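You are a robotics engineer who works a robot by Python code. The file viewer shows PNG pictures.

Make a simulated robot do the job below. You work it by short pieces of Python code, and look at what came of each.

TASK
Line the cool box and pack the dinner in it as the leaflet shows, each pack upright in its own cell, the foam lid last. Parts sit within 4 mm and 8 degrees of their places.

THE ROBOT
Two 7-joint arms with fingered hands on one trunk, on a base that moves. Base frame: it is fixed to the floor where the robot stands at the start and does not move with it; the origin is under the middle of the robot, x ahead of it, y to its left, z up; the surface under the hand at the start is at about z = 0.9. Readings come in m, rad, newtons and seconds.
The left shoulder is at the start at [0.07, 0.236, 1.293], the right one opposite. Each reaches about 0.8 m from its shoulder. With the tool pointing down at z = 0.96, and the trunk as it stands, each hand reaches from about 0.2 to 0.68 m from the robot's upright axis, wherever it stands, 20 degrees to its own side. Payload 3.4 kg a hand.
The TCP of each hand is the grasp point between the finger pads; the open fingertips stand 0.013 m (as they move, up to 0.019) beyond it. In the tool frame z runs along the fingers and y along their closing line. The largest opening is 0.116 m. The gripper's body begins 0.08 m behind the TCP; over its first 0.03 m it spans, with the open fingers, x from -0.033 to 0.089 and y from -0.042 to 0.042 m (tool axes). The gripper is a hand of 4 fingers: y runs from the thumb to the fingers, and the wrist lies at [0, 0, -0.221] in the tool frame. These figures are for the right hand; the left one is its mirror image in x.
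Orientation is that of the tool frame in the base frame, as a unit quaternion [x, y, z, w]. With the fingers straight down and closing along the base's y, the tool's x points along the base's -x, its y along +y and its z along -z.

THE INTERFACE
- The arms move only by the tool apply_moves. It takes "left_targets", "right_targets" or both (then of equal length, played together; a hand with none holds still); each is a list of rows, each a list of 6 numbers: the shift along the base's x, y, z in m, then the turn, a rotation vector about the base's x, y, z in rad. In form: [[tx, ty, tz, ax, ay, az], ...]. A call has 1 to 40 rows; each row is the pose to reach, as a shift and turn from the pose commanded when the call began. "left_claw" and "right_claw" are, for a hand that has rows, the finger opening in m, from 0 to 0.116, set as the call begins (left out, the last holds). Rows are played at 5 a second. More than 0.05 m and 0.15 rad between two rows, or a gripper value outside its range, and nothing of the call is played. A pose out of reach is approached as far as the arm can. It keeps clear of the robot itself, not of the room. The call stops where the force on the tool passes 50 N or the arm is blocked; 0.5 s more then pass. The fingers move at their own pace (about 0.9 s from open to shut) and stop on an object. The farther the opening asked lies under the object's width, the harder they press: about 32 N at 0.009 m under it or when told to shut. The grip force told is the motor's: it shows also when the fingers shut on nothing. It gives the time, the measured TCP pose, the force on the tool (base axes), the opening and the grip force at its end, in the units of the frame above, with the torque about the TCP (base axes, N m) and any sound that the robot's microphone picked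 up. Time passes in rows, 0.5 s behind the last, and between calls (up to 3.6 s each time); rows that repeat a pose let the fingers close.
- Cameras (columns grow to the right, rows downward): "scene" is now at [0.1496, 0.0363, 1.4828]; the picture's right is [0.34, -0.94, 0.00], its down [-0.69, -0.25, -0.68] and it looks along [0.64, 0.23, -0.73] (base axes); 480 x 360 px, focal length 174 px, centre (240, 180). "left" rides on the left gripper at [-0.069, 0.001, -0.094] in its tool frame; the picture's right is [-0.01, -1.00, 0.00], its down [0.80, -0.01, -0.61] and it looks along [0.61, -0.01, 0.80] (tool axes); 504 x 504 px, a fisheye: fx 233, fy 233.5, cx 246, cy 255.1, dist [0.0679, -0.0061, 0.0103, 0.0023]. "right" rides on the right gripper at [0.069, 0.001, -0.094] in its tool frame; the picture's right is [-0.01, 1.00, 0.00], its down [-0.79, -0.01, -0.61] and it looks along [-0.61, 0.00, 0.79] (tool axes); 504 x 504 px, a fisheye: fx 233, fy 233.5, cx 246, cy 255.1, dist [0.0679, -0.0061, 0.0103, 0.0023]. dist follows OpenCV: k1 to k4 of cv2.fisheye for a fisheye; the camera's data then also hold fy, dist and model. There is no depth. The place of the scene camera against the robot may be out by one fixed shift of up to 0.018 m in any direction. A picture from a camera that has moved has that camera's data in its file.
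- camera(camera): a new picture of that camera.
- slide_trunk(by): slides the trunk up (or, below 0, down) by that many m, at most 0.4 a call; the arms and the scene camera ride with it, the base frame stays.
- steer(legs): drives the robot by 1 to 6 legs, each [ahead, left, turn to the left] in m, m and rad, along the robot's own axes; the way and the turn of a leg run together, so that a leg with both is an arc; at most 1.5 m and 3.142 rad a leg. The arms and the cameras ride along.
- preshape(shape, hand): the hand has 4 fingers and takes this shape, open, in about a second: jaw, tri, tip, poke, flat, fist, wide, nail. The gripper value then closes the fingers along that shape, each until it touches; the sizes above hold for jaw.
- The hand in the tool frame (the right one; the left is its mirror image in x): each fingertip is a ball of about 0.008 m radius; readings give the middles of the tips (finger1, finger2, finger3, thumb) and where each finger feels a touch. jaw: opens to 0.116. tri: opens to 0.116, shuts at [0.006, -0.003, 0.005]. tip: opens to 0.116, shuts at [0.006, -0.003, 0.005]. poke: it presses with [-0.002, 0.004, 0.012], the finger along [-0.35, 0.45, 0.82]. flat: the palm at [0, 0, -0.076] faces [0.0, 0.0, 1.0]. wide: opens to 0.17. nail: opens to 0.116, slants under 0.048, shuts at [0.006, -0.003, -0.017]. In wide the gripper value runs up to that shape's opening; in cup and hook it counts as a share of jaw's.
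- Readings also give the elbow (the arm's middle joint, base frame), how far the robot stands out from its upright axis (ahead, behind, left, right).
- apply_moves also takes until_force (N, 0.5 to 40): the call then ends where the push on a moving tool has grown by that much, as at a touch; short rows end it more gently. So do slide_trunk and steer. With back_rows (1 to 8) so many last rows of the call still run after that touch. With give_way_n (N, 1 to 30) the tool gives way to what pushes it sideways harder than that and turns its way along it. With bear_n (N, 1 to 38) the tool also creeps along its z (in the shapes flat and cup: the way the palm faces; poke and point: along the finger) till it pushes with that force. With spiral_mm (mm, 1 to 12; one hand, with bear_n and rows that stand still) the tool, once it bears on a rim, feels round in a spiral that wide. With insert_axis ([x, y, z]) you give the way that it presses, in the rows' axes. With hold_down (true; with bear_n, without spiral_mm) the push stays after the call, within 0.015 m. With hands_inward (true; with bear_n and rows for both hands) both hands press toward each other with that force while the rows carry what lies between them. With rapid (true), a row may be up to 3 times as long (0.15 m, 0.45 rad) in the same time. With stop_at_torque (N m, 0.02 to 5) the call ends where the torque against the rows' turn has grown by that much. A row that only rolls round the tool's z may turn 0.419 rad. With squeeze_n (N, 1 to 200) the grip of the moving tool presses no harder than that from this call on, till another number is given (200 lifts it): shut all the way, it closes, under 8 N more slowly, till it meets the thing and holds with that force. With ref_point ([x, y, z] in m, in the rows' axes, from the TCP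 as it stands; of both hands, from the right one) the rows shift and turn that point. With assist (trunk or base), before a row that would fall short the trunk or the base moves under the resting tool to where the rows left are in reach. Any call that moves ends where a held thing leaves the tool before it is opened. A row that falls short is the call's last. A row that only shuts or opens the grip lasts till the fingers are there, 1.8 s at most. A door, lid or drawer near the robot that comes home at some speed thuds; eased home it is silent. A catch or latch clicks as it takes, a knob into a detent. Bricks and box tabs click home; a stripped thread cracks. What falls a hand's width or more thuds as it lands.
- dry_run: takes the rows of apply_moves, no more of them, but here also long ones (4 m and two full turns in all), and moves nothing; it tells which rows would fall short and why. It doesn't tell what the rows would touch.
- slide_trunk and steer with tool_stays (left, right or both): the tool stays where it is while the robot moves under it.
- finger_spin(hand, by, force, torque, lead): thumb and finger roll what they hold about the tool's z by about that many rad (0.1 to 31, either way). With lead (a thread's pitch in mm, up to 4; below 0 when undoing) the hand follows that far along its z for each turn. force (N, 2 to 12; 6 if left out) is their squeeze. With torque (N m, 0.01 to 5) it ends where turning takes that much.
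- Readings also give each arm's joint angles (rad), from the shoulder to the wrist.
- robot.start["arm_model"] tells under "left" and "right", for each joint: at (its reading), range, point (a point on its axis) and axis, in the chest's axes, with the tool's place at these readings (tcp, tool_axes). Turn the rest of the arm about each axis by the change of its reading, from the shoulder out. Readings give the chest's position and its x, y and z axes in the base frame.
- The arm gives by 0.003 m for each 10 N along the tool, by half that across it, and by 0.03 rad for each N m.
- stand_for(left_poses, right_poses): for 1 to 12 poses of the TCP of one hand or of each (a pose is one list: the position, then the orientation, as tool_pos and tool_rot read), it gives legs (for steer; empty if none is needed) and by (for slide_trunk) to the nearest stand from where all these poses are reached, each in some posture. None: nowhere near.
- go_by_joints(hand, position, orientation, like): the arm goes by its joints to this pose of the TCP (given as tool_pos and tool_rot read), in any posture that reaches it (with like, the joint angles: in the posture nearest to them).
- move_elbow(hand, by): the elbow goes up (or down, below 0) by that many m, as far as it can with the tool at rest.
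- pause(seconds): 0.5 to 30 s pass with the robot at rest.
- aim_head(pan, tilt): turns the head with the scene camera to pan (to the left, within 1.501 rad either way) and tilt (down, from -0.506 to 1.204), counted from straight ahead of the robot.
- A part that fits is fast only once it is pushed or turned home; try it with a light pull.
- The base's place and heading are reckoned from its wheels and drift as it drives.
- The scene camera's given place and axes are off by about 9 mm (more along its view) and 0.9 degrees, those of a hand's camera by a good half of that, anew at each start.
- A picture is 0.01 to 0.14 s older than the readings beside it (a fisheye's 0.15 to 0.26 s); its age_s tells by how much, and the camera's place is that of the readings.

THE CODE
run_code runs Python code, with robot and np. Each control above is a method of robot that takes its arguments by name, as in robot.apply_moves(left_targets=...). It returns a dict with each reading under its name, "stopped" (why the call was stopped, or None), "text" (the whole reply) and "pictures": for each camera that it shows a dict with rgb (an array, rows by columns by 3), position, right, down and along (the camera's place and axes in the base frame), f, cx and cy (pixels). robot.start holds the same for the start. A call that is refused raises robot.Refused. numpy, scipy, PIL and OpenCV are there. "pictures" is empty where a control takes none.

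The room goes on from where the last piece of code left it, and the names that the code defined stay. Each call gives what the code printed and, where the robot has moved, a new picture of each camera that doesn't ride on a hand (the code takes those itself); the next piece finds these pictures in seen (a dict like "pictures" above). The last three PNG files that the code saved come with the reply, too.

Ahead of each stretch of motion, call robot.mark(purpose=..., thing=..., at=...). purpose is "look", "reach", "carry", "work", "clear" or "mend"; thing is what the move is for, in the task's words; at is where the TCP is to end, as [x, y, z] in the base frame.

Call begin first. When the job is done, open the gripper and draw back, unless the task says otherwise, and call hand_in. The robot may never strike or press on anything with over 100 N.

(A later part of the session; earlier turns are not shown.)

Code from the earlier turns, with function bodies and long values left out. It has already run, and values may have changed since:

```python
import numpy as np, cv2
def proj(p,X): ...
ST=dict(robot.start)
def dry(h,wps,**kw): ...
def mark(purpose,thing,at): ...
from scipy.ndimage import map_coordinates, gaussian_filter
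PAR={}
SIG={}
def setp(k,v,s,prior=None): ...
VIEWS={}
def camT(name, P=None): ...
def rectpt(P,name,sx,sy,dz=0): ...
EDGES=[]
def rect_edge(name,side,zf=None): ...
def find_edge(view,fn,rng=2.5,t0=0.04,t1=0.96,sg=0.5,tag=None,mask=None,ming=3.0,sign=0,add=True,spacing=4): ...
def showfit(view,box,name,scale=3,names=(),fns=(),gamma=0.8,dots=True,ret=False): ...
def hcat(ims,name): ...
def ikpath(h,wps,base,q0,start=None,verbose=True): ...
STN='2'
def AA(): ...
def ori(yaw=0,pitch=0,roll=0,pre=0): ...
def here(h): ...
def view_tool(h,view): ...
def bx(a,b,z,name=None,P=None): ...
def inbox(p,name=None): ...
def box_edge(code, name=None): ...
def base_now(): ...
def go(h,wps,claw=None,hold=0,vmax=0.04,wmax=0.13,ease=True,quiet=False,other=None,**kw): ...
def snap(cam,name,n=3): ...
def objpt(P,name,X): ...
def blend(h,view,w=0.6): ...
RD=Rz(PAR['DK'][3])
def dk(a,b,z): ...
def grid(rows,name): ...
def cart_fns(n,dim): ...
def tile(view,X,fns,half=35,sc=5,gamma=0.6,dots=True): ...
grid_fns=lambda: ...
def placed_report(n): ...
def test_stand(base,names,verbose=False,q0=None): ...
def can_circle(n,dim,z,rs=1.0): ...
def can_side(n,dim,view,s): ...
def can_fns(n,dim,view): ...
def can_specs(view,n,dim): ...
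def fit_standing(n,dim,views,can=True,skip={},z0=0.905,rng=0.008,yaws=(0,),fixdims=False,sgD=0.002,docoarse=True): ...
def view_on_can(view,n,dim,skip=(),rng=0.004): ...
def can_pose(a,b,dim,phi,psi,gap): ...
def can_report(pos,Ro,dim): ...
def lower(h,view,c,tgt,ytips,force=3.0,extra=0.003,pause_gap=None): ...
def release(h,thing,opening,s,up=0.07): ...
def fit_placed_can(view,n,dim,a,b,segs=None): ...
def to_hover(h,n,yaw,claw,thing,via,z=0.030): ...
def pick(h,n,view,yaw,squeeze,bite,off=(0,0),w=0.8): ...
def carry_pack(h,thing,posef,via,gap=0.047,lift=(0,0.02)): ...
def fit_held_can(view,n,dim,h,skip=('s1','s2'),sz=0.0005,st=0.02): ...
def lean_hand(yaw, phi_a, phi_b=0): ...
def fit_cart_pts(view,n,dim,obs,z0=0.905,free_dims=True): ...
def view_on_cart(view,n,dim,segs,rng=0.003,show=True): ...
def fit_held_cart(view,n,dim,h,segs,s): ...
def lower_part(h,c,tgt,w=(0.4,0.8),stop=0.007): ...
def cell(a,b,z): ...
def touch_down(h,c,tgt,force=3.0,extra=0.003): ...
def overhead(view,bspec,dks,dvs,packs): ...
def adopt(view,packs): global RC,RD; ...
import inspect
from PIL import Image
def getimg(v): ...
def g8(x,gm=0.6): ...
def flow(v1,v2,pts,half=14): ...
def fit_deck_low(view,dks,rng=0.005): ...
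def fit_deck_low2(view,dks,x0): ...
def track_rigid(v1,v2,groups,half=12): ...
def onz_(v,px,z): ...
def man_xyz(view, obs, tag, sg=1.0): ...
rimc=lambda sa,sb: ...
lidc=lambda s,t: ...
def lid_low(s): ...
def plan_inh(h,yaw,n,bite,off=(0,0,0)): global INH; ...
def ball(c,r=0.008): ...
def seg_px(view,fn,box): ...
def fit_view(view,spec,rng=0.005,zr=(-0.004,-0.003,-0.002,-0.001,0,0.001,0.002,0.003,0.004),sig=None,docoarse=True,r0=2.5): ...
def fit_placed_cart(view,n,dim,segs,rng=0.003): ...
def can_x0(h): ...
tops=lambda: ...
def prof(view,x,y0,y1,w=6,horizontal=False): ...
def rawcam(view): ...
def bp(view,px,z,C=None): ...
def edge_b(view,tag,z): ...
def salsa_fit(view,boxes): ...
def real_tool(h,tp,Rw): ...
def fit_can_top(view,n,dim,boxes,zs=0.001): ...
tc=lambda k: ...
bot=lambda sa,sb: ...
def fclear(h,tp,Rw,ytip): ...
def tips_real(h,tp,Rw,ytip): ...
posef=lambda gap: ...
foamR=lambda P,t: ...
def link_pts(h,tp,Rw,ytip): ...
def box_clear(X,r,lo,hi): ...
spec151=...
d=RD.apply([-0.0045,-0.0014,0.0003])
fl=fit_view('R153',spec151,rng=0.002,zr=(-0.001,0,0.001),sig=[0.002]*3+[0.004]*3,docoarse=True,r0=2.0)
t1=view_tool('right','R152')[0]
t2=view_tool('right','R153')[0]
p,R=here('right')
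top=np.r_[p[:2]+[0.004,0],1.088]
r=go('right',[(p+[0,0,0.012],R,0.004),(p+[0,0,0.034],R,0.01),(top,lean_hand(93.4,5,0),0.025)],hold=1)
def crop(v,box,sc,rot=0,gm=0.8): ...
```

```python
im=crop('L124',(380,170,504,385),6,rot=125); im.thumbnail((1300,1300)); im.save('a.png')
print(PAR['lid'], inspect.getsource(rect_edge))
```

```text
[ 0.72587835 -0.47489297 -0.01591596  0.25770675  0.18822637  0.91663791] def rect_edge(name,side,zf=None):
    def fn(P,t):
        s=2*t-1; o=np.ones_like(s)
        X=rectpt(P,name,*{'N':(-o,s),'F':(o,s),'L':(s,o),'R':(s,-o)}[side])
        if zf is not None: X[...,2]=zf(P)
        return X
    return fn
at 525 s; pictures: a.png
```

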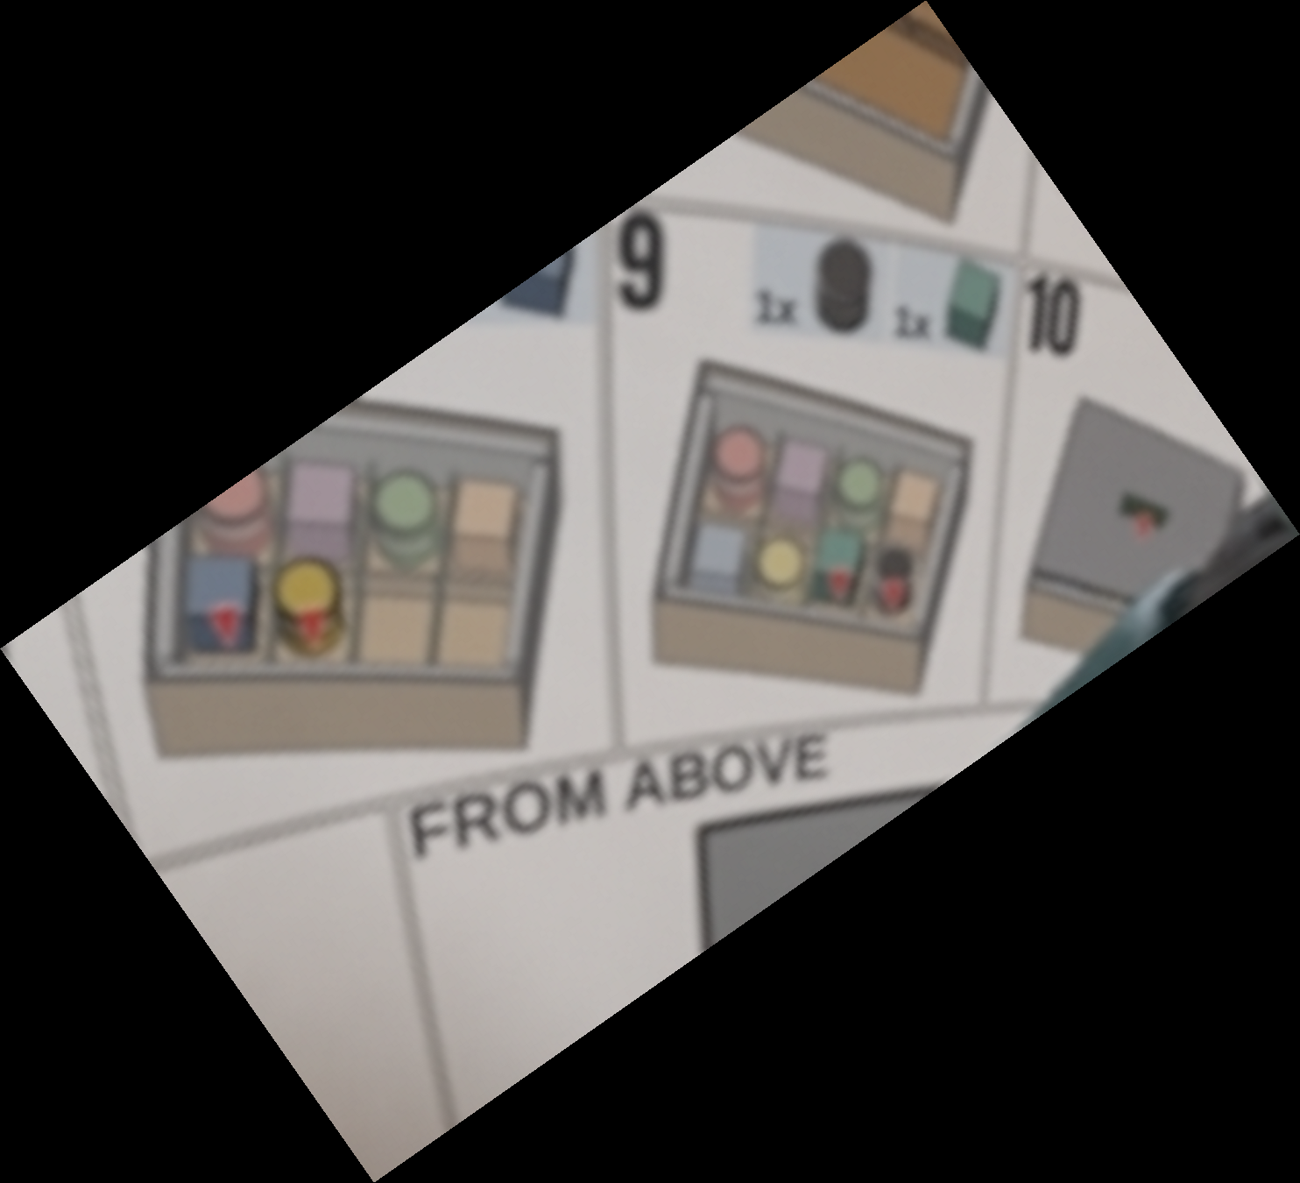

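```python
ims=[]
for v,b in [('L132',(55,60,135,160)),('L132',(345,60,425,160)),('R140',(295,30,375,130)),('R140',(0,110,80,210))]:
    ims.append(showfit(v,b,'x',scale=4.6,fns=[box_edge(s) for s in('No','Ni','Fo','Fi')],gamma=0.8,dots=False,ret=True))
hcat(ims,'a.png')
def across(view,side,bs,z=1.0328,lo=0.078,hi=0.112):
    # grey profile across a wall, as a function of the distance from the box's middle
    C=camT(view); s=np.arange(lo,hi,0.0002); img=getimg(view); out=[]
    for b in bs:
        X=bx({'N':-s,'F':s}[side],b+0*s,z) if side in 'NF' else bx(b+0*s,{'L':s,'R':-s}[side],z)
        px=proj(C,X); out.append(np.stack([map_coordinates(img[...,c],[px[:,1]-0.5,px[:,0]-0.5],order=1) for c in range(3)],-1))
    return s,np.mean(out,0)
def peaks(view,side,bs,**kw):
    s,p=across(view,side,bs,**kw); g=np.linalg.norm(np.gradient(gaussian_filter(p,(1.5,0)),axis=0),axis=1)
    pk=[(round(1000*s[i],1),round(g[i],1)) for i in range(2,len(s)-2) if g[i]>=g[i-1] and g[i]>g[i+1] and g[i]>0.5]
    print(view,side,'cam',(1000*inbox(camT(view)['position'])).round(0),[(float(a),float(b)) for a,b in pk])
for v,bn_,bf in [('L132',(0.0,0.06),(0.0,0.06)),('L123',(0.03,0.10),(0.0,0.08)),('L120',(0.05,0.10),(0.0,0.05)),('L121',(0.07,0.11),(-0.03,0.02)),('R140',(-0.11,-0.05),(-0.06,-0.01)),('R138',(-0.11,-0.06),None),('R111',(-0.01,0.04),None),('L124',None,(0.0,0.06)),('L128',None,(0.0,0.06)),('R104',(-0.02,0.02),(-0.05,0.05))]:
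    if bn_: peaks(v,'N',np.linspace(*bn_,25))
    if bf: peaks(v,'F',np.linspace(*bf,25))
```

```text
L132 N cam [   9.   53. 1181.] [(79.2, 0.7), (82.8, 1.0), (85.0, 1.3), (86.8, 3.2), (93.4, 1.3), (98.0, 2.2), (99.6, 3.3), (102.8, 7.5), (109.2, 0.6), (111.2, 0.8)]
L132 F cam [   9.   53. 1181.] [(78.6, 1.3), (82.6, 1.2), (87.2, 1.3), (89.4, 4.5), (92.8, 1.6), (97.2, 0.6), (99.2, 8.1), (101.2, 8.9), (103.4, 0.9)]
L123 N cam [ -18.  105. 1176.] [(78.6, 3.8), (89.4, 4.1), (99.0, 3.6), (110.4, 1.2)]
L123 F cam [ -18.  105. 1176.] [(79.6, 1.1), (81.6, 1.3), (84.4, 1.0), (87.2, 3.9), (91.2, 1.1), (92.6, 1.1), (94.2, 1.1), (97.6, 0.7), (99.8, 8.9), (101.8, 4.6)]
L120 N cam [ -19.  109. 1147.] [(85.6, 1.4), (87.4, 2.3), (92.6, 1.9), (96.4, 2.5), (98.0, 0.9), (99.4, 3.7), (103.0, 8.5), (108.6, 1.0), (110.6, 1.4)]
L120 F cam [ -19.  109. 1147.] [(78.6, 1.4), (82.0, 0.9), (84.6, 3.3), (88.4, 1.0), (93.8, 0.8), (97.2, 0.6), (99.6, 10.9)]
L121 N cam [ -21.  106. 1105.] [(81.2, 1.8), (82.6, 1.8), (83.8, 1.8), (85.6, 1.3), (88.8, 1.0), (91.0, 1.0), (96.4, 2.6), (99.2, 5.7), (103.2, 1.4), (104.6, 0.5), (106.0, 0.5), (110.4, 1.0)]
L121 F cam [ -21.  106. 1105.] [(78.6, 1.8), (82.2, 0.9), (84.4, 0.8), (87.2, 0.6), (99.4, 8.5), (101.4, 3.5), (105.8, 1.0), (108.0, 2.0), (111.4, 2.5)]
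R140 N cam [ -29.  -95. 1177.] [(78.6, 1.2), (80.8, 7.5), (83.4, 0.8), (84.4, 0.9), (88.4, 2.1), (91.4, 7.1), (93.4, 3.8), (99.8, 5.8), (101.6, 2.2), (110.0, 0.5)]
R140 F cam [ -29.  -95. 1177.] [(78.6, 1.7), (84.2, 1.6), (85.8, 7.0), (88.8, 1.6), (97.4, 3.0), (99.0, 18.2), (100.8, 8.7), (105.4, 1.0), (108.6, 0.7), (111.2, 0.7)]
R138 N cam [ -29.  -98. 1113.] [(79.0, 1.6), (86.4, 7.7), (88.4, 3.0), (95.6, 1.2), (99.8, 17.7), (103.4, 0.9), (105.0, 0.7), (108.4, 2.2), (109.8, 0.8)]
R111 N cam [ -32.   12. 1105.] [(78.8, 1.7), (85.0, 7.1), (86.6, 4.5), (91.8, 1.1), (95.8, 0.8), (98.4, 22.8), (103.4, 0.7), (104.8, 1.5), (107.8, 0.8), (110.6, 0.7), (111.2, 0.7)]
L124 F cam [  46.   35. 1131.] [(78.6, 0.9), (80.6, 2.8), (83.0, 2.4), (89.0, 1.6), (90.6, 2.9), (92.4, 2.2), (99.4, 9.3), (101.2, 8.5), (105.4, 1.0), (106.8, 1.1), (108.6, 1.1)]
L128 F cam [  18.   45. 1128.] [(79.8, 2.0), (85.4, 1.2), (87.2, 2.4), (90.2, 1.0), (92.2, 1.0), (94.0, 1.0), (99.4, 10.2), (101.2, 2.5), (111.0, 0.9)]
R104 N cam [  72.   -7. 1171.] [(80.0, 5.7), (89.6, 1.2), (94.2, 1.6), (98.4, 14.2), (101.2, 1.7)]
R104 F cam [  72.   -7. 1171.] [(78.6, 4.8), (81.2, 9.9), (83.0, 4.9), (85.2, 2.6), (89.2, 1.6), (92.6, 2.2), (94.6, 13.6), (97.0, 2.4), (98.8, 5.6), (100.2, 24.5), (111.4, 1.6)]
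at 525 s; pictures: a.png
```

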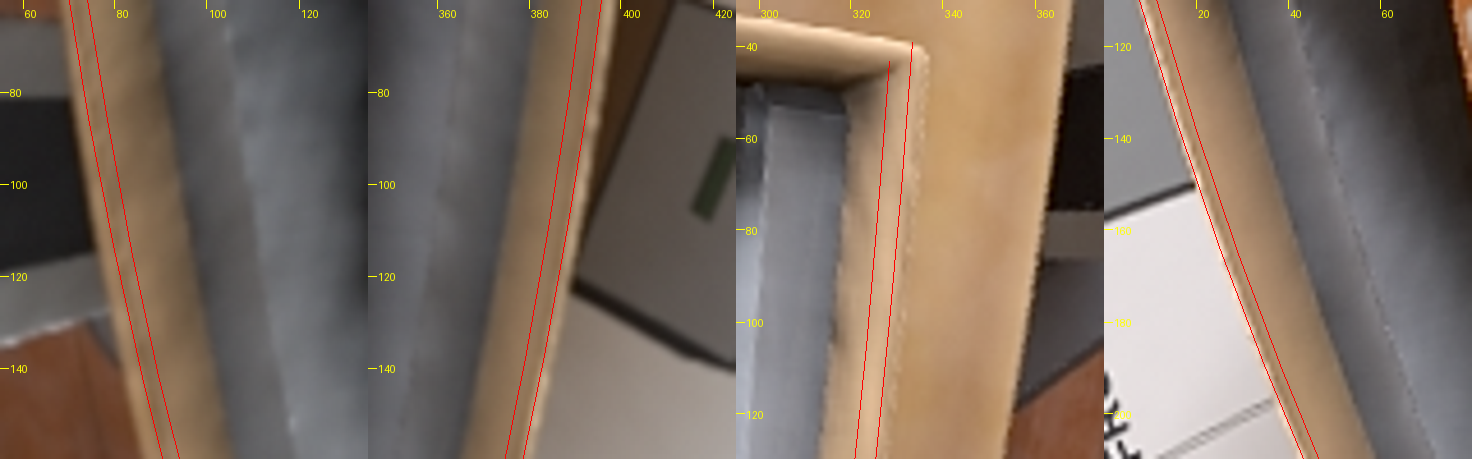

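```python
vs=['R137','R138','R139','R140','R145','R146','R147','R149','R150','R151']
st_old=PAR['st_'+STN].copy()
# station update from the fitted hand poses: mean shift and yaw of (fit - raw)
dd=[];yy=[]
for v in vs:
    tp,Rw=view_tool('right',v); keepv=PAR['v_'+v].copy(); PAR['v_'+v]=np.zeros(6); tp0,Rw0=view_tool('right',v); PAR['v_'+v]=keepv
    dd.append(np.r_[1000*(tp-tp0),np.degrees((Rw*Rw0.inv()).as_rotvec())]); print(v,(1000*inbox(tp)).round(0),dd[-1].round(2))
dd=np.array(dd); print('mean',dd.mean(0).round(2),'sd',dd.std(0).round(2))
hov=np.array([0.7257,-0.4752,0.978]); Rl=ori(179.1)
wp=[(np.array([0.665,-0.29,1.085]),ori(125),0.045),(hov+[0,0.004,0.05],ori(175),0.045),(hov+[0,0,0.016],Rl,0.02),(hov,Rl,0.008)]
d=dry('right',wp)
bn=base_now(); Rb=ori(93.4)
ikpath('right',[('a',w[0],w[1]) for w in wp]+[('grasp',hov-[0,0,0.04],Rl),('up',np.array([0.70,-0.47,1.06]),Rl),('mid',np.array([0.65,-0.36,1.09]),ori(130)),('over',cell(0,0,1.085),Rb),('in',cell(0,0,1.05),Rb)],bn,ST['right_joint angles']);
```

```text
R137 [ -33.  -28. 1057.] [-1.28  1.39  0.33 -0.2  -0.4   0.22]
R138 [ -32.  -28. 1019.] [-0.5   0.99  0.65  0.22 -0.29  0.35]
R139 [ -33.  -27. 1010.] [-1.26  0.36  0.36  0.36 -0.31  0.32]
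R140 [ -33.  -26. 1082.] [-0.57  0.53  0.37 -0.08 -0.25  0.29]
R145 [ -35.  -82. 1056.] [-1.1   2.16  1.28 -0.27 -0.28  0.27]
R146 [ -34.  -86. 1011.] [ 0.26  1.31  0.77 -0.19 -0.35  0.46]
R147 [ -33.  -84. 1005.] [-0.6   2.45 -0.44 -0.22 -0.29  0.44]
R149 [ -34.  -84. 1084.] [-1.38  1.34  0.58 -0.24 -0.34  0.23]
R150 [ -35.  -86. 1035.] [-0.02  2.06  2.57 -0.25 -0.37  0.17]
R151 [ -36.  -83. 1003.] [ 0.39  2.02  0.59 -0.18 -0.36  0.29]
mean [-0.61  1.46  0.71 -0.1  -0.32  0.3 ] sd [0.62 0.67 0.74 0.2  0.04 0.09]
16 rows: every row is in reach
right fingertips at the last pose, as now bent (base frame): [[0.86, -0.2, 0.975], [0.825, -0.213, 0.975], [0.805, -0.163, 0.974], [0.841, -0.149, 0.975]]
  a        err 0.0001 worst 0.0001 reach 0.336 [ 1.4   1.36 -1.25  2.11 -1.52  1.72  0.89] elbow [ 0.62 -0.59  1.26]
  a        err 0.0000 worst 0.0000 reach 0.352 [ 1.28  1.9  -1.4   2.04 -1.53  1.45 -0.58] elbow [ 0.52 -0.69  1.29]
  a        err 0.0000 worst 0.0000 reach 0.355 [ 1.25  1.89 -1.48  2.03 -1.58  1.34 -0.66] elbow [ 0.52 -0.69  1.29]
  a        err 0.0000 worst 0.0000 reach 0.358 [ 1.23  1.87 -1.51  2.01 -1.59  1.29 -0.65] elbow [ 0.52 -0.69  1.28]
  grasp    err 0.0000 worst 0.0000 reach 0.367 [ 1.18  1.82 -1.59  1.97 -1.64  1.17 -0.64] elbow [ 0.53 -0.68  1.28]
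  up       err 0.0001 worst 0.0001 reach 0.326 [ 1.32  1.97 -1.33  2.15 -1.48  1.53 -0.61] elbow [ 0.5  -0.7   1.29]
  mid      err 0.0000 worst 0.0000 reach 0.295 [ 1.35  1.65 -1.19  2.28 -1.45  1.68  0.69] elbow [ 0.57 -0.65  1.27]
  over     err 0.0002 worst 0.0002 reach 0.477 [ 1.45  0.56 -1.27  1.41 -1.71  1.79  1.52] elbow [ 0.64 -0.38  1.24]
  in       err 0.0000 worst 0.0000 reach 0.476 [ 1.4   0.56 -1.3   1.42 -1.74  1.72  1.51] elbow [ 0.64 -0.38  1.23]
at 525 s; pictures: scene
```

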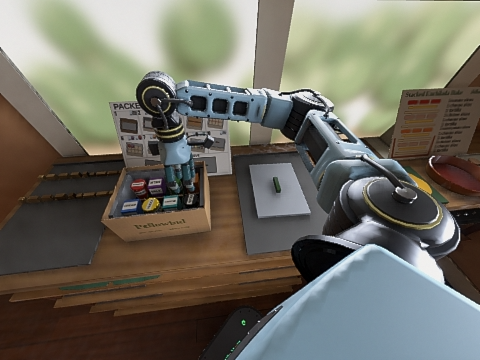

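```python
OFFS=dd.mean(0)
mark('reach','foam lid',np.array([0.7257,-0.4752,0.94]))
r=go('right',wp,claw=0.036,hold=1)
snap('right','R155')
setp('d_hd',[0.068,0.015,0.02],[0.003]*3); setp('hd',[0.7255,-0.475,0.9366,-0.016,0,0],[0.005,0.005,0.003,0.05,1e-4,1e-4])
hf=cart_fns('hd','d_hd')
showfit('R155',(0,0,504,420),'a.png',scale=3,fns=[rect_edge('lid',s) for s in 'NFLR']+list(hf.values()),gamma=0.9,dots=False)
```

```text
right err mm [-0.6 -1.3  0.6] deg [ 0.    0.58 -0.36]
t 528.8 stopped: no
right T [ 0.7251 -0.4765  0.9786] F [-0.9  0.4  0.1] M [ 0.01 -0.01 -0.01] open 0.0351 grip 0.2 q [ 1.22  1.9  -1.49  2.03 -1.57  1.3  -0.67]
R155 tool [ 0.7262 -0.476   0.9787] vs cmd mm [ 0.5 -0.8  0.7] deg [-0.06  0.47 -0.21]
at 529 s; pictures: scene, a.png
```

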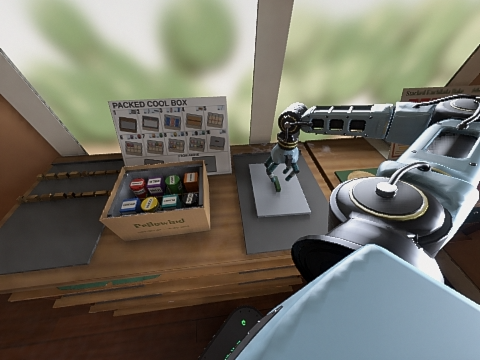

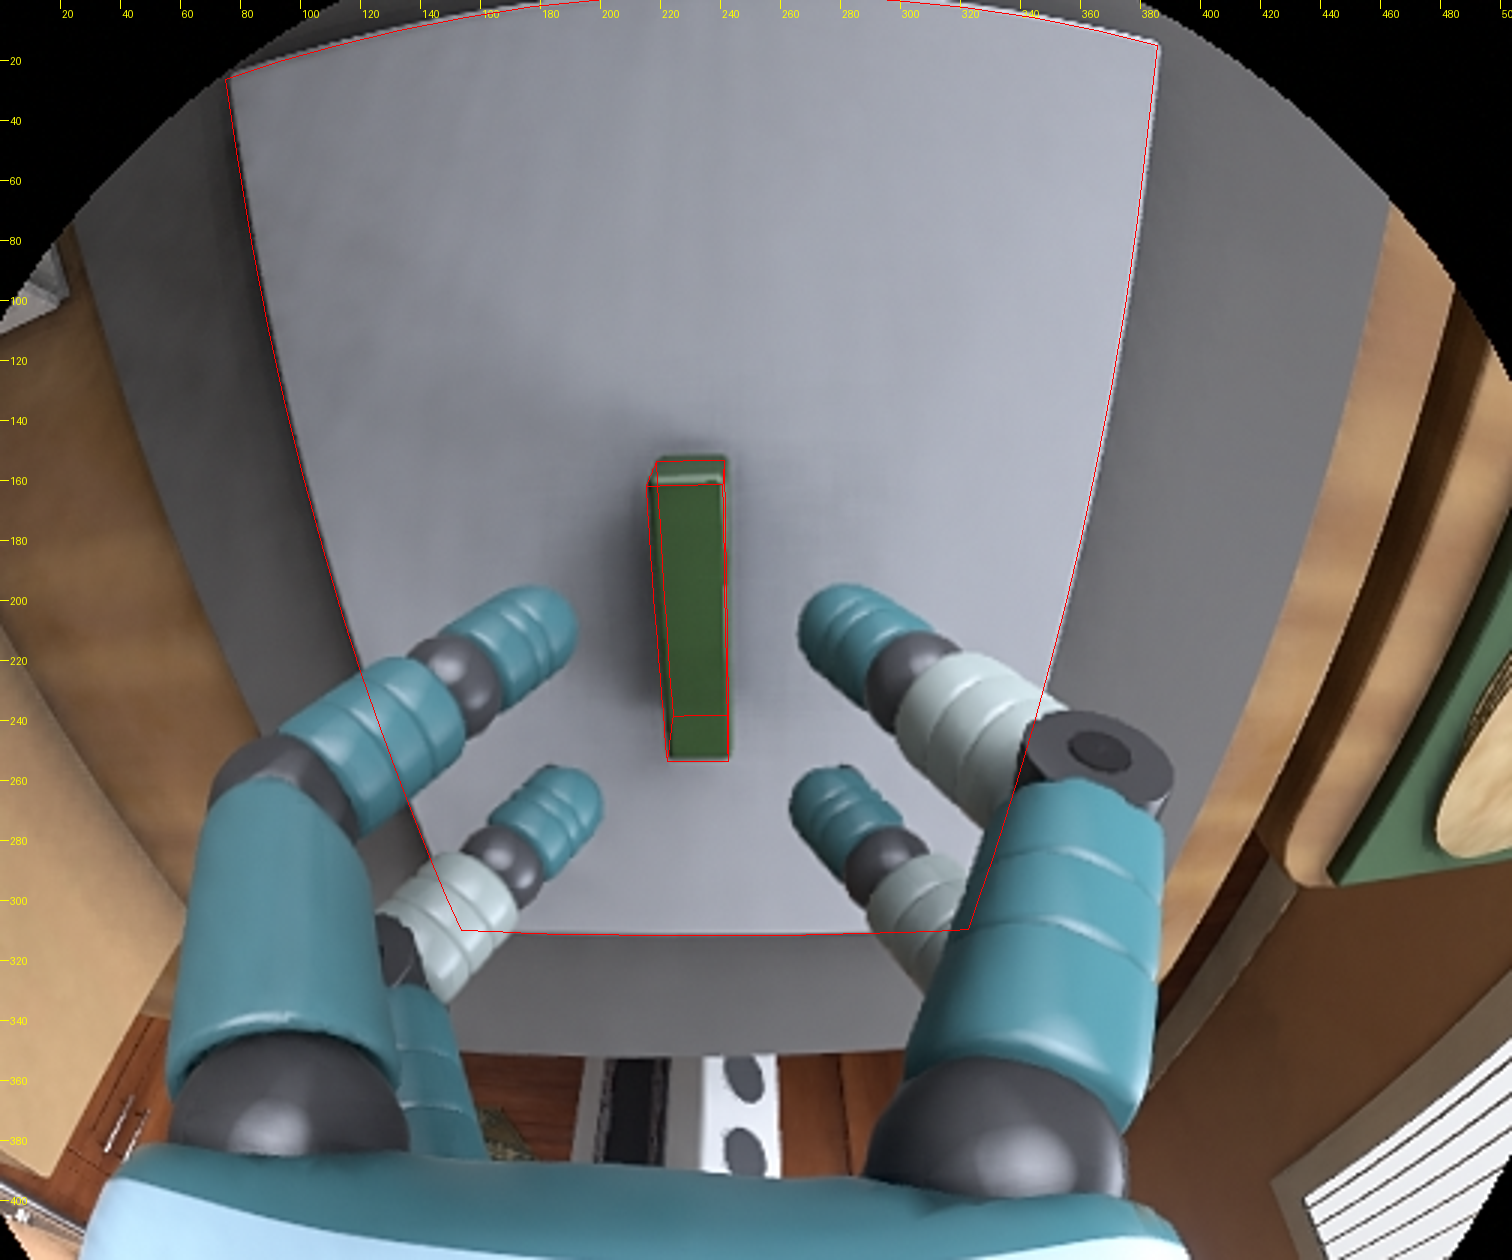

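```python
import inspect
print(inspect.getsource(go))
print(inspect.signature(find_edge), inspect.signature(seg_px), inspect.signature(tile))
from PIL import Image
p=VIEWS['R155']['p']
Image.fromarray(np.clip(p['rgb'],0,255).astype('uint8')).resize((1008,1008),Image.LANCZOS).save('b.png')
s=robot.camera(camera='scene')['pictures']['scene']
Image.fromarray(np.asarray(s['rgb']).astype('uint8')).resize((1440,1080),Image.LANCZOS).save('c.png')
showfit('R155',(0,0,504,504),'a.png',scale=2,fns=[rect_edge('lid',s) for s in 'NFLR']+[hf[k] for k in ('tN','tF','tL','tR')],dots=False)
print(view_tool('right','R155')[0], here('right')[0])
```

```text
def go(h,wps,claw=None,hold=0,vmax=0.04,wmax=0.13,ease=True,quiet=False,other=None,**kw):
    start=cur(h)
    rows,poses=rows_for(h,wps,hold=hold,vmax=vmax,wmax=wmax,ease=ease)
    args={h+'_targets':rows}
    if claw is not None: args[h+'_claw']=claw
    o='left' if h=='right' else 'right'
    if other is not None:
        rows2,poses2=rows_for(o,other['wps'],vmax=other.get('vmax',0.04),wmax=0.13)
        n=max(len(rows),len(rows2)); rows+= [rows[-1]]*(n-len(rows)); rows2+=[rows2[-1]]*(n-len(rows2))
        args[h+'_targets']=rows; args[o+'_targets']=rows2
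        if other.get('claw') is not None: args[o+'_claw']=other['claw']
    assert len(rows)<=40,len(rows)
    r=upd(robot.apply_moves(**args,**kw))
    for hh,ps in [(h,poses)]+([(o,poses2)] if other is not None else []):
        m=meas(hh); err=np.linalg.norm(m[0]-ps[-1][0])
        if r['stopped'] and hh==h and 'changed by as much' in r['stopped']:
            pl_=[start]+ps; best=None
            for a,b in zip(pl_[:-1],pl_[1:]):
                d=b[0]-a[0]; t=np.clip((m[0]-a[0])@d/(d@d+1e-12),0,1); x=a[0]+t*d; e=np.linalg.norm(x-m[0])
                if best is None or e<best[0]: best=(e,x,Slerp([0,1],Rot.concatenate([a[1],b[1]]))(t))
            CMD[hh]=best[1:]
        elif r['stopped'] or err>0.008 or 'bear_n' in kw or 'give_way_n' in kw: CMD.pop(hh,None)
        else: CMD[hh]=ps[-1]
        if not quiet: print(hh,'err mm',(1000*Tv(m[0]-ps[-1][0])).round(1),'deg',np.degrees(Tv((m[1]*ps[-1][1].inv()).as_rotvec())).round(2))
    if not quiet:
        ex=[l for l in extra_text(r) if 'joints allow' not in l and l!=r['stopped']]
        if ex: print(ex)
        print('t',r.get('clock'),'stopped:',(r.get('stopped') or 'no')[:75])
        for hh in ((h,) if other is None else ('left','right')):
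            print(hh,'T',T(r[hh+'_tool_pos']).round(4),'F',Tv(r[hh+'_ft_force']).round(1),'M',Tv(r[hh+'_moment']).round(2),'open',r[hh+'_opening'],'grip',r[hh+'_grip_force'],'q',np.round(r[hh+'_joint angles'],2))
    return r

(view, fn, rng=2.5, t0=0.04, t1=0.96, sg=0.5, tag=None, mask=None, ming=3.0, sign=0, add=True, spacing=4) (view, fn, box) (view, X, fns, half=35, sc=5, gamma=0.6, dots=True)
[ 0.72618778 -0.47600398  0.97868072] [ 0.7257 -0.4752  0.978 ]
at 529 s; pictures: b.png, c.png, a.png
```

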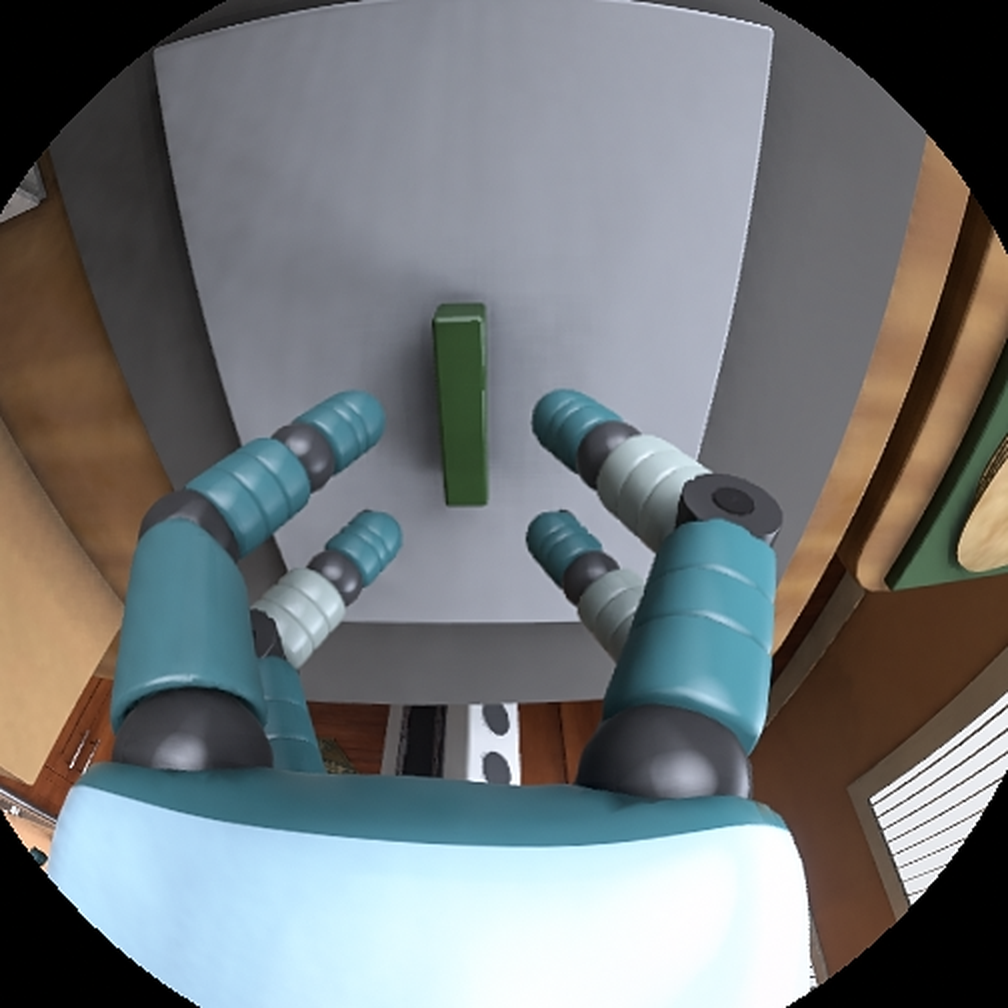

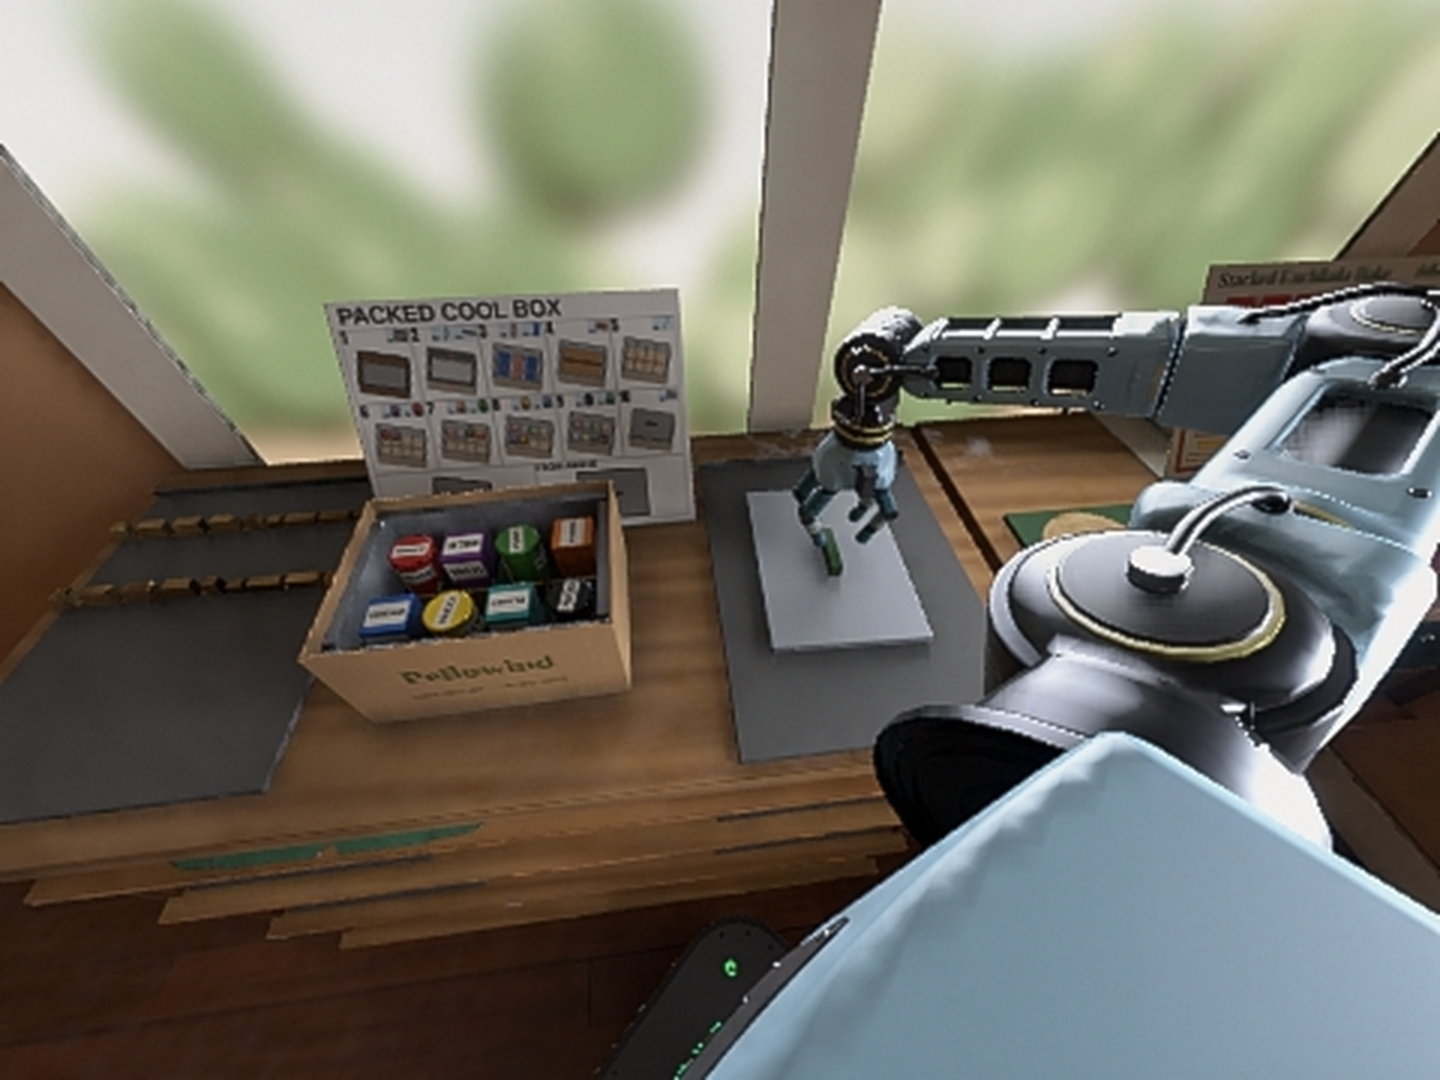

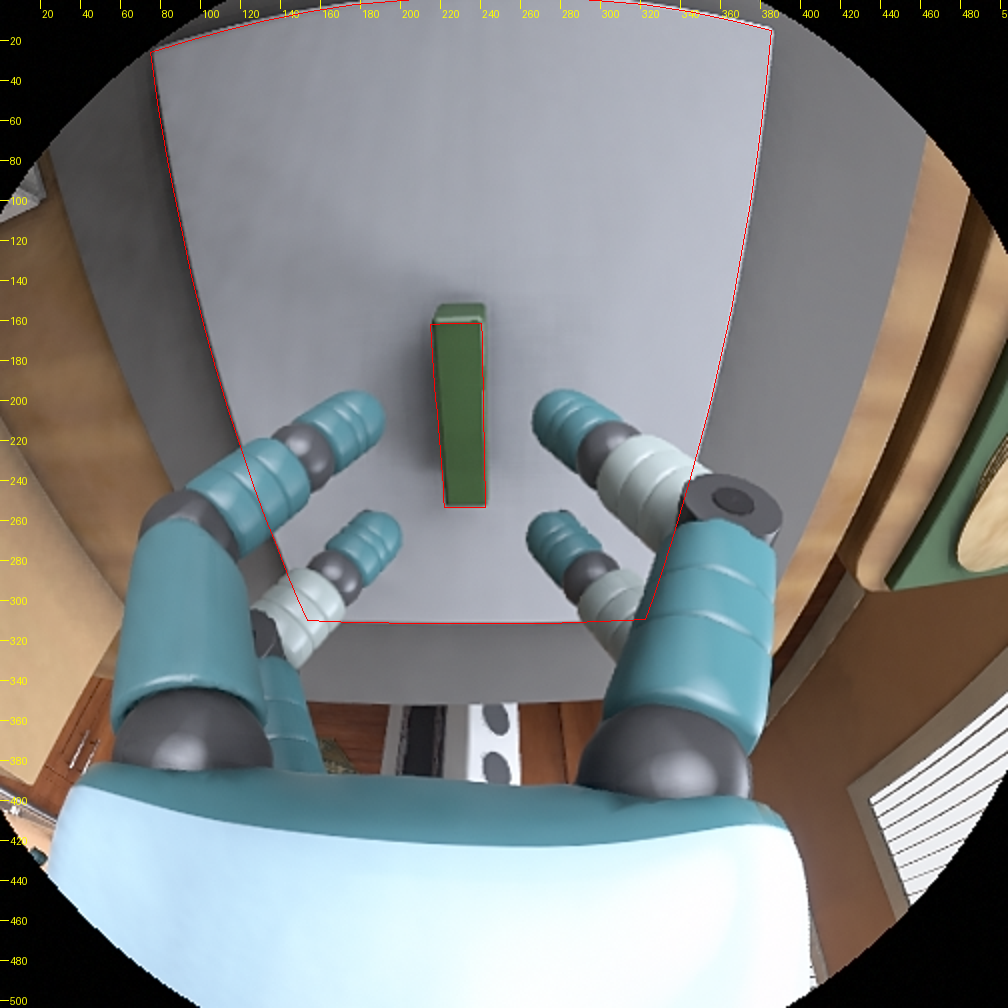

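```python
print(SIG['lid'],SIG['hd'],SIG['d_hd'],SIG['v_R155'])
print([ (e['view'],e['tag']) for e in EDGES if 'lid' in str(e['tag'])][:30])
spec=[('lidF',rect_edge('lid','F'),(85,0,180,40)),('lidF',rect_edge('lid','F'),(310,0,380,40)),
      ('lidN',rect_edge('lid','N'),(180,300,280,320)),
      ('lidL',rect_edge('lid','L'),(60,35,140,210)),('lidR',rect_edge('lid','R'),(340,25,400,215))]
for nm,fn,b in spec: print(nm,seg_px('R155',fn,b))
grid([[tile('R155',rectpt(PAR,'lid',np.array([a]),np.array([b]))[0],[rect_edge('lid',s) for s in 'NFLR'],25,8,0.8) for a,b in [(1,1),(1,-1),(-1,0)]],[tile('R155',objpt(PAR,'hd',np.array([[x,0,0]]))[0],[hf[k] for k in ('tN','tF','tL','tR','bF')],25,8,0.8) for x in (0.034,0,-0.034)]],'a.png')
```

```text
[0.05 0.05 0.2  0.05 0.05 0.05] [0.005  0.005  0.003  0.05   0.0001 0.0001] [0.003 0.003 0.003] [0.001  0.001  0.001  0.0015 0.0015 0.0015]
[('R1', 'lidN'), ('R1', 'lidR'), ('R1', 'lidF'), ('R1', 'lidL'), ('S1', 'lidN'), ('S1', 'lidR'), ('S1', 'lidL'), ('S0', 'lidN'), ('S0', 'lidR'), ('S0', 'lidL'), ('R0', 'lidN'), ('R0', 'lidR'), ('R0', 'lidF'), ('R0', 'lidL'), ('R3', 'lidN'), ('R3', 'lidR'), ('R3', 'lidF'), ('S2', 'lidN'), ('S2', 'lidR'), ('S2', 'lidL'), ('R4', 'lidL'), ('R4', 'lidF'), ('S24', 'lidN'), ('S24', 'lidR'), ('S24', 'lidL'), ('R25', 'lidL'), ('R25', 'lidR'), ('R31', 'lidR'), ('R31', 'lidF'), ('R39', 'lidR')]
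lidF (<function rect_edge.<locals>.fn at 0x7f2ddd5ff920>, np.float64(0.64), np.float64(0.96))
lidF (<function rect_edge.<locals>.fn at 0x7f2ddd5ffec0>, np.float64(0.025), np.float64(0.25))
lidN (<function rect_edge.<locals>.fn at 0x7f2ddd5ff880>, np.float64(0.26), np.float64(0.8300000000000001))
lidL (<function rect_edge.<locals>.fn at 0x7f2ddd5fcea0>, np.float64(0.485), np.float64(0.975))
lidR (<function rect_edge.<locals>.fn at 0x7f2ddd5ffa60>, np.float64(0.455), np.float64(0.975))
at 529 s; pictures: a.png
```

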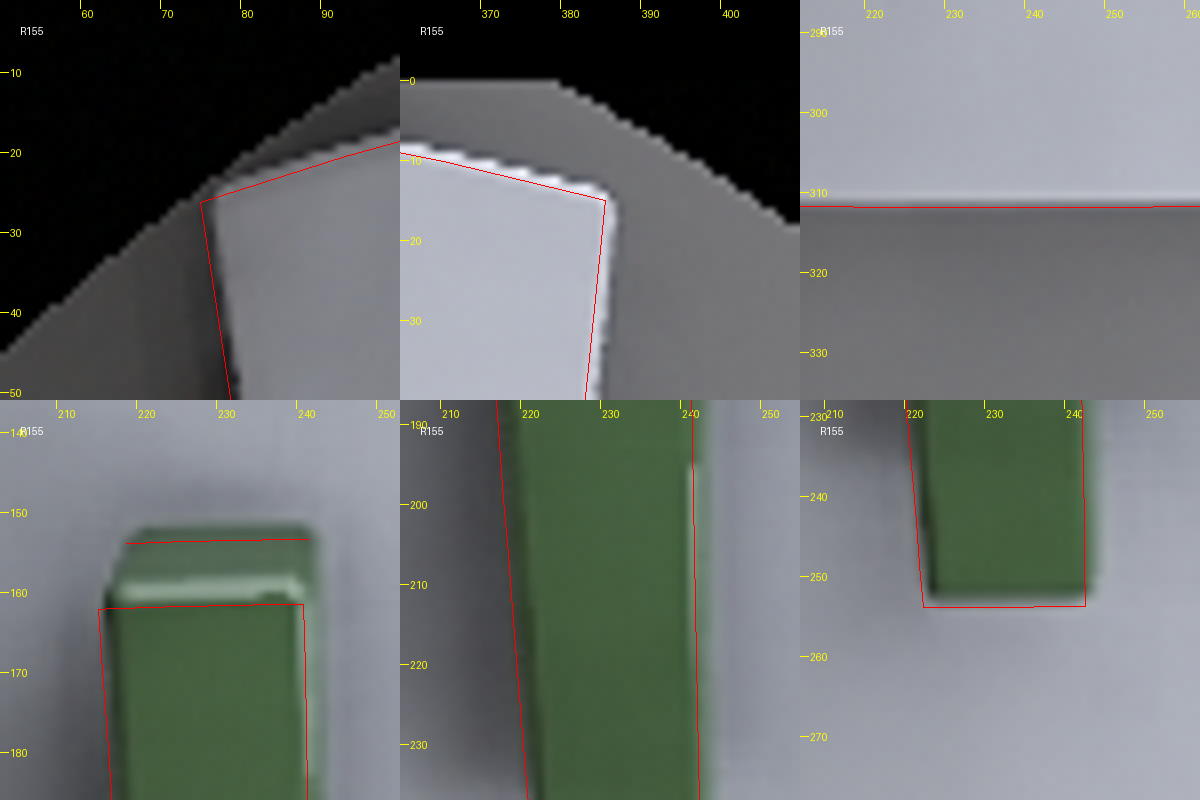

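```python
fns=fit_view('R155',spec,docoarse=False,r0=2.5)
fit_cart_pts('R155','hd','d_hd',{(1,1,0):(216.0,160.3),(1,-1,0):(242.6,159.5),(-1,1,0):(222.9,253.0),(-1,-1,0):(244.0,252.8),(1,1,1):(218.6,151.7),(1,-1,1):(242.3,151.2)},z0=0.9166)
tp,Rw=view_tool('right','R155')
print('lid centre in tool',(1000*Rw.inv().apply(np.r_[PAR['lid'][:2],PAR['lid'][5]]-tp)).round(1))
print('tool x',Rw.apply([1,0,0]).round(4),'z',Rw.apply([0,0,1]).round(4))
grid([[tile('R155',rectpt(PAR,'lid',np.array([a]),np.array([b]))[0],[rect_edge('lid',s) for s in 'NFLR'],25,8,0.8) for a,b in [(1,1),(1,-1),(-1,0)]],[tile('R155',objpt(PAR,'hd',np.array([[x,0,0]]))[0],[hf[k] for k in ('tN','tF','tL','tR','bF')],25,8,0.8) for x in (0.034,0,-0.034)]],'a.png')
```

```text
n 131 median|r| 0.05 rms 0.09
v_R155 [-0.8  0.7  0.4 -0.2  0.  -0.4] +- [0.3 0.3 0.1 1.2 1.1 1.3]
tool [ 0.7254 -0.4752  0.9788] cmd [ 0.7257 -0.4752  0.978 ]
hd [ 726.  -474.8  937.3] yaw -0.7 dims [68.  15.4 20.7] max res px 0.56 in tool [ 1.  -0.4 41.5]
lid centre in tool [ 1.  -0.3 62.2]
tool x [ 0.9998 -0.019  -0.0083] z [-0.0084 -0.0007 -1.    ]
at 529 s; pictures: a.png
```

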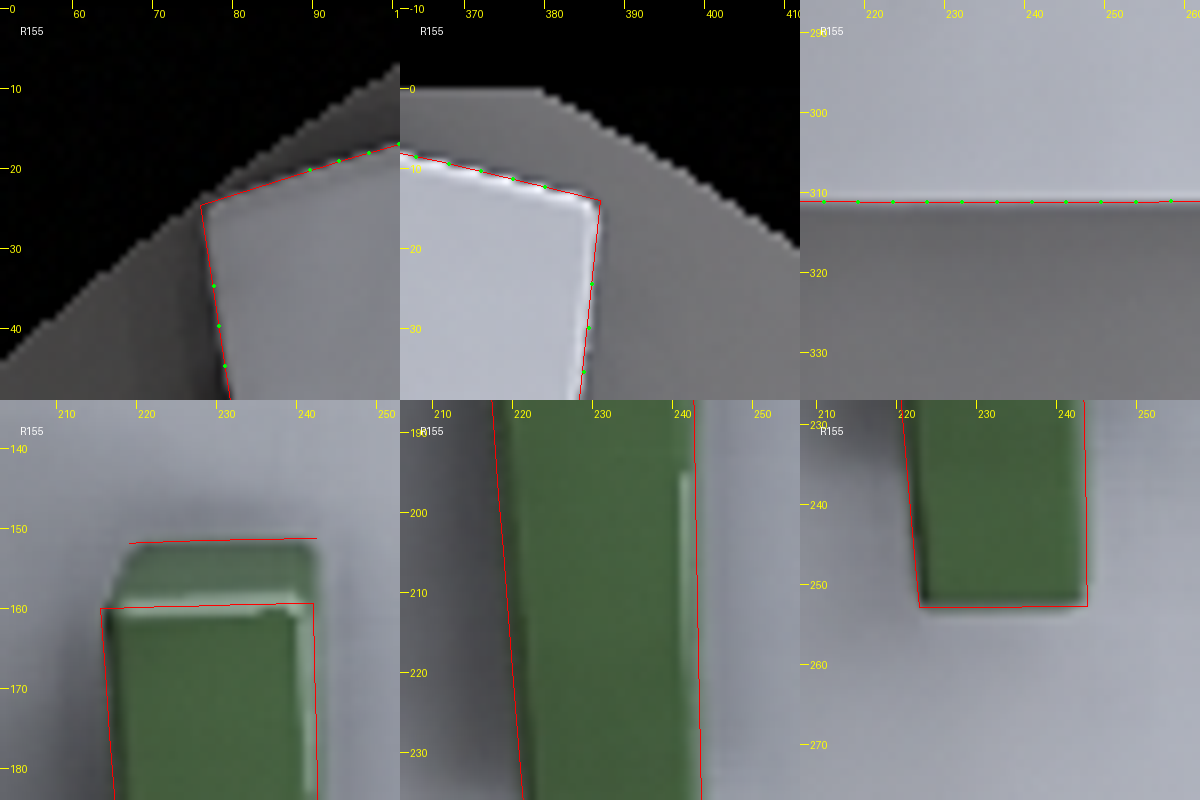

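```python
h='right'
blend(h,'R155',0.8)
Rl=ori(179.15)
tgt=np.array([0.7264,-0.4742,0.9388])
mark('reach','foam lid',tgt)
r=go(h,[(tgt,Rl,0.012)],hold=1,until_force=4)
snap('right','R156')
showfit('R156',(0,0,504,504),'a.png',scale=2,fns=[rect_edge('lid',s) for s in 'NFLR']+[hf[k] for k in ('tN','tF','tL','tR')],dots=False)
```

```text
right err mm [-0.5 -1.3  0.2] deg [-0.09  0.14 -0.3 ]
t 531.3 stopped: no
right T [ 0.7259 -0.4755  0.939 ] F [-1.1 -0.1  0.5] M [ 0.01 -0.01  0.01] open 0.0351 grip 0.0 q [ 1.16  1.86 -1.56  1.99 -1.62  1.18 -0.65]
R156 tool [ 0.7269 -0.4758  0.9393] vs cmd mm [ 0.5 -1.6  0.5] deg [-0.11  0.04 -0.25]
at 531 s; pictures: scene, a.png
```

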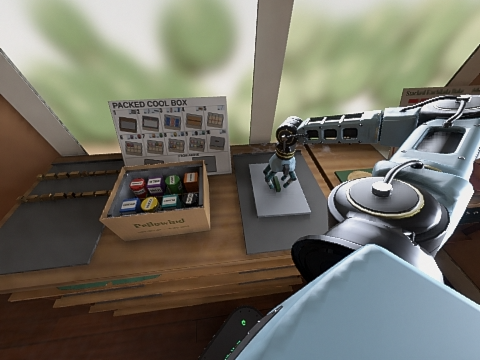

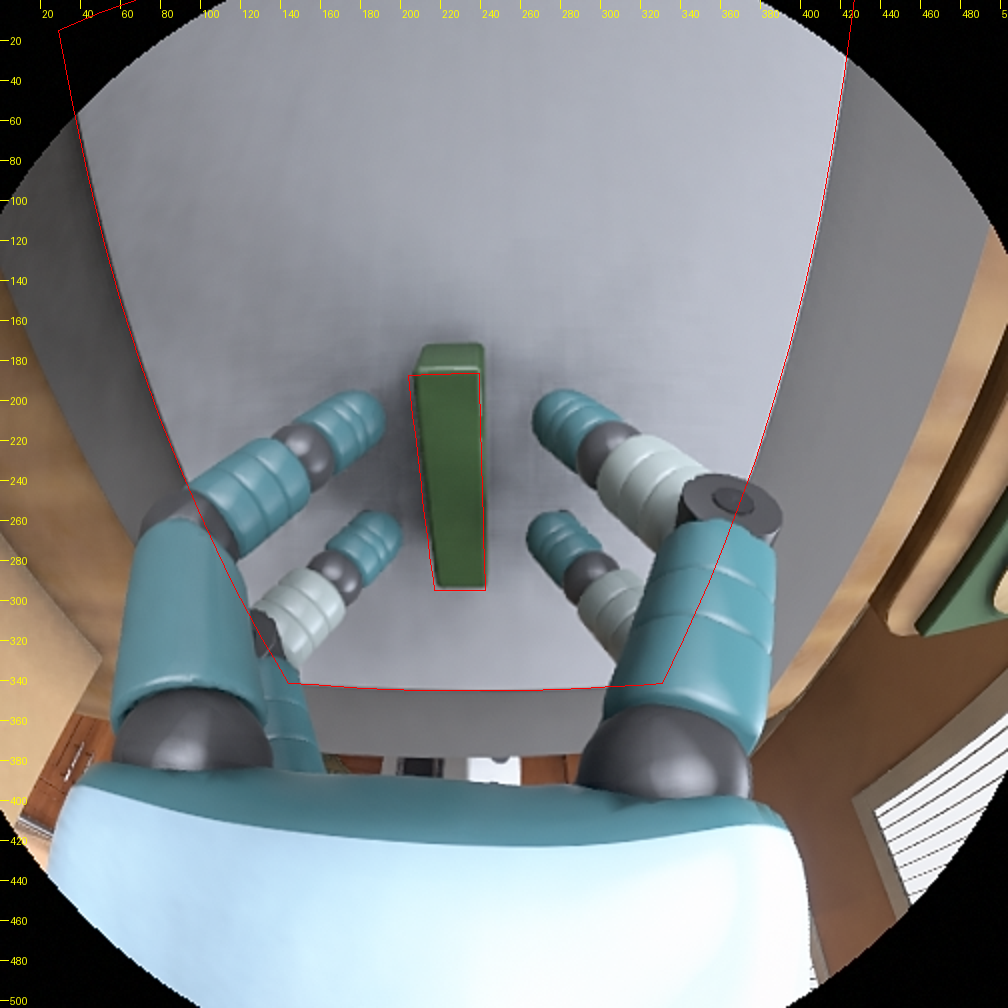

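```python
p,R=here(h)
r=go(h,[(p+[0,0.0007,0],R)],claw=0.0,hold=5,squeeze_n=14)
print([l for l in r['text'].split('\n') if 'touch' in l or 'finger' in l][:6])
snap('right','R157')
showfit('R157',(0,0,504,504),'a.png',scale=2,fns=[rect_edge('lid',s) for s in 'NFLR']+[hf[k] for k in ('tN','tF','tL','tR')],dots=False)
```

```text
right err mm [ 0.1 -0.7  1. ] deg [-0.09  0.14 -0.3 ]
t 533.5 stopped: no
right T [ 0.7265 -0.4742  0.9398] F [-0.1  0.3  0.8] M [-0.02 -0.05  0.01] open 0.0086 grip 14.0 q [ 1.16  1.85 -1.56  1.99 -1.63  1.18 -0.64]
['left_fingertips: [[-0.0198, 0.0278, 0.0038], [0.0188, 0.0277, 0.0045], [0.0186, -0.0268, 0.005], [-0.0191, -0.0262, 0.0048]]', 'right_fingertips: [[0.0193, 0.0147, 0.005], [-0.0189, 0.0149, 0.0048], [-0.0185, -0.0111, 0.0039], [0.0188, -0.0108, 0.0049]]', 'right_touch: [[0.0183, 0.0099, 0.0054], [-0.018, 0.01, 0.0053], [-0.0192, -0.0061, 0.0045], [0.0191, -0.0063, 0.0049]]']
R157 tool [ 0.7276 -0.4736  0.9392] vs cmd mm [ 1.2 -0.1  0.4] deg [-0.16  0.06 -0.4 ]
at 534 s; pictures: scene, a.png
```

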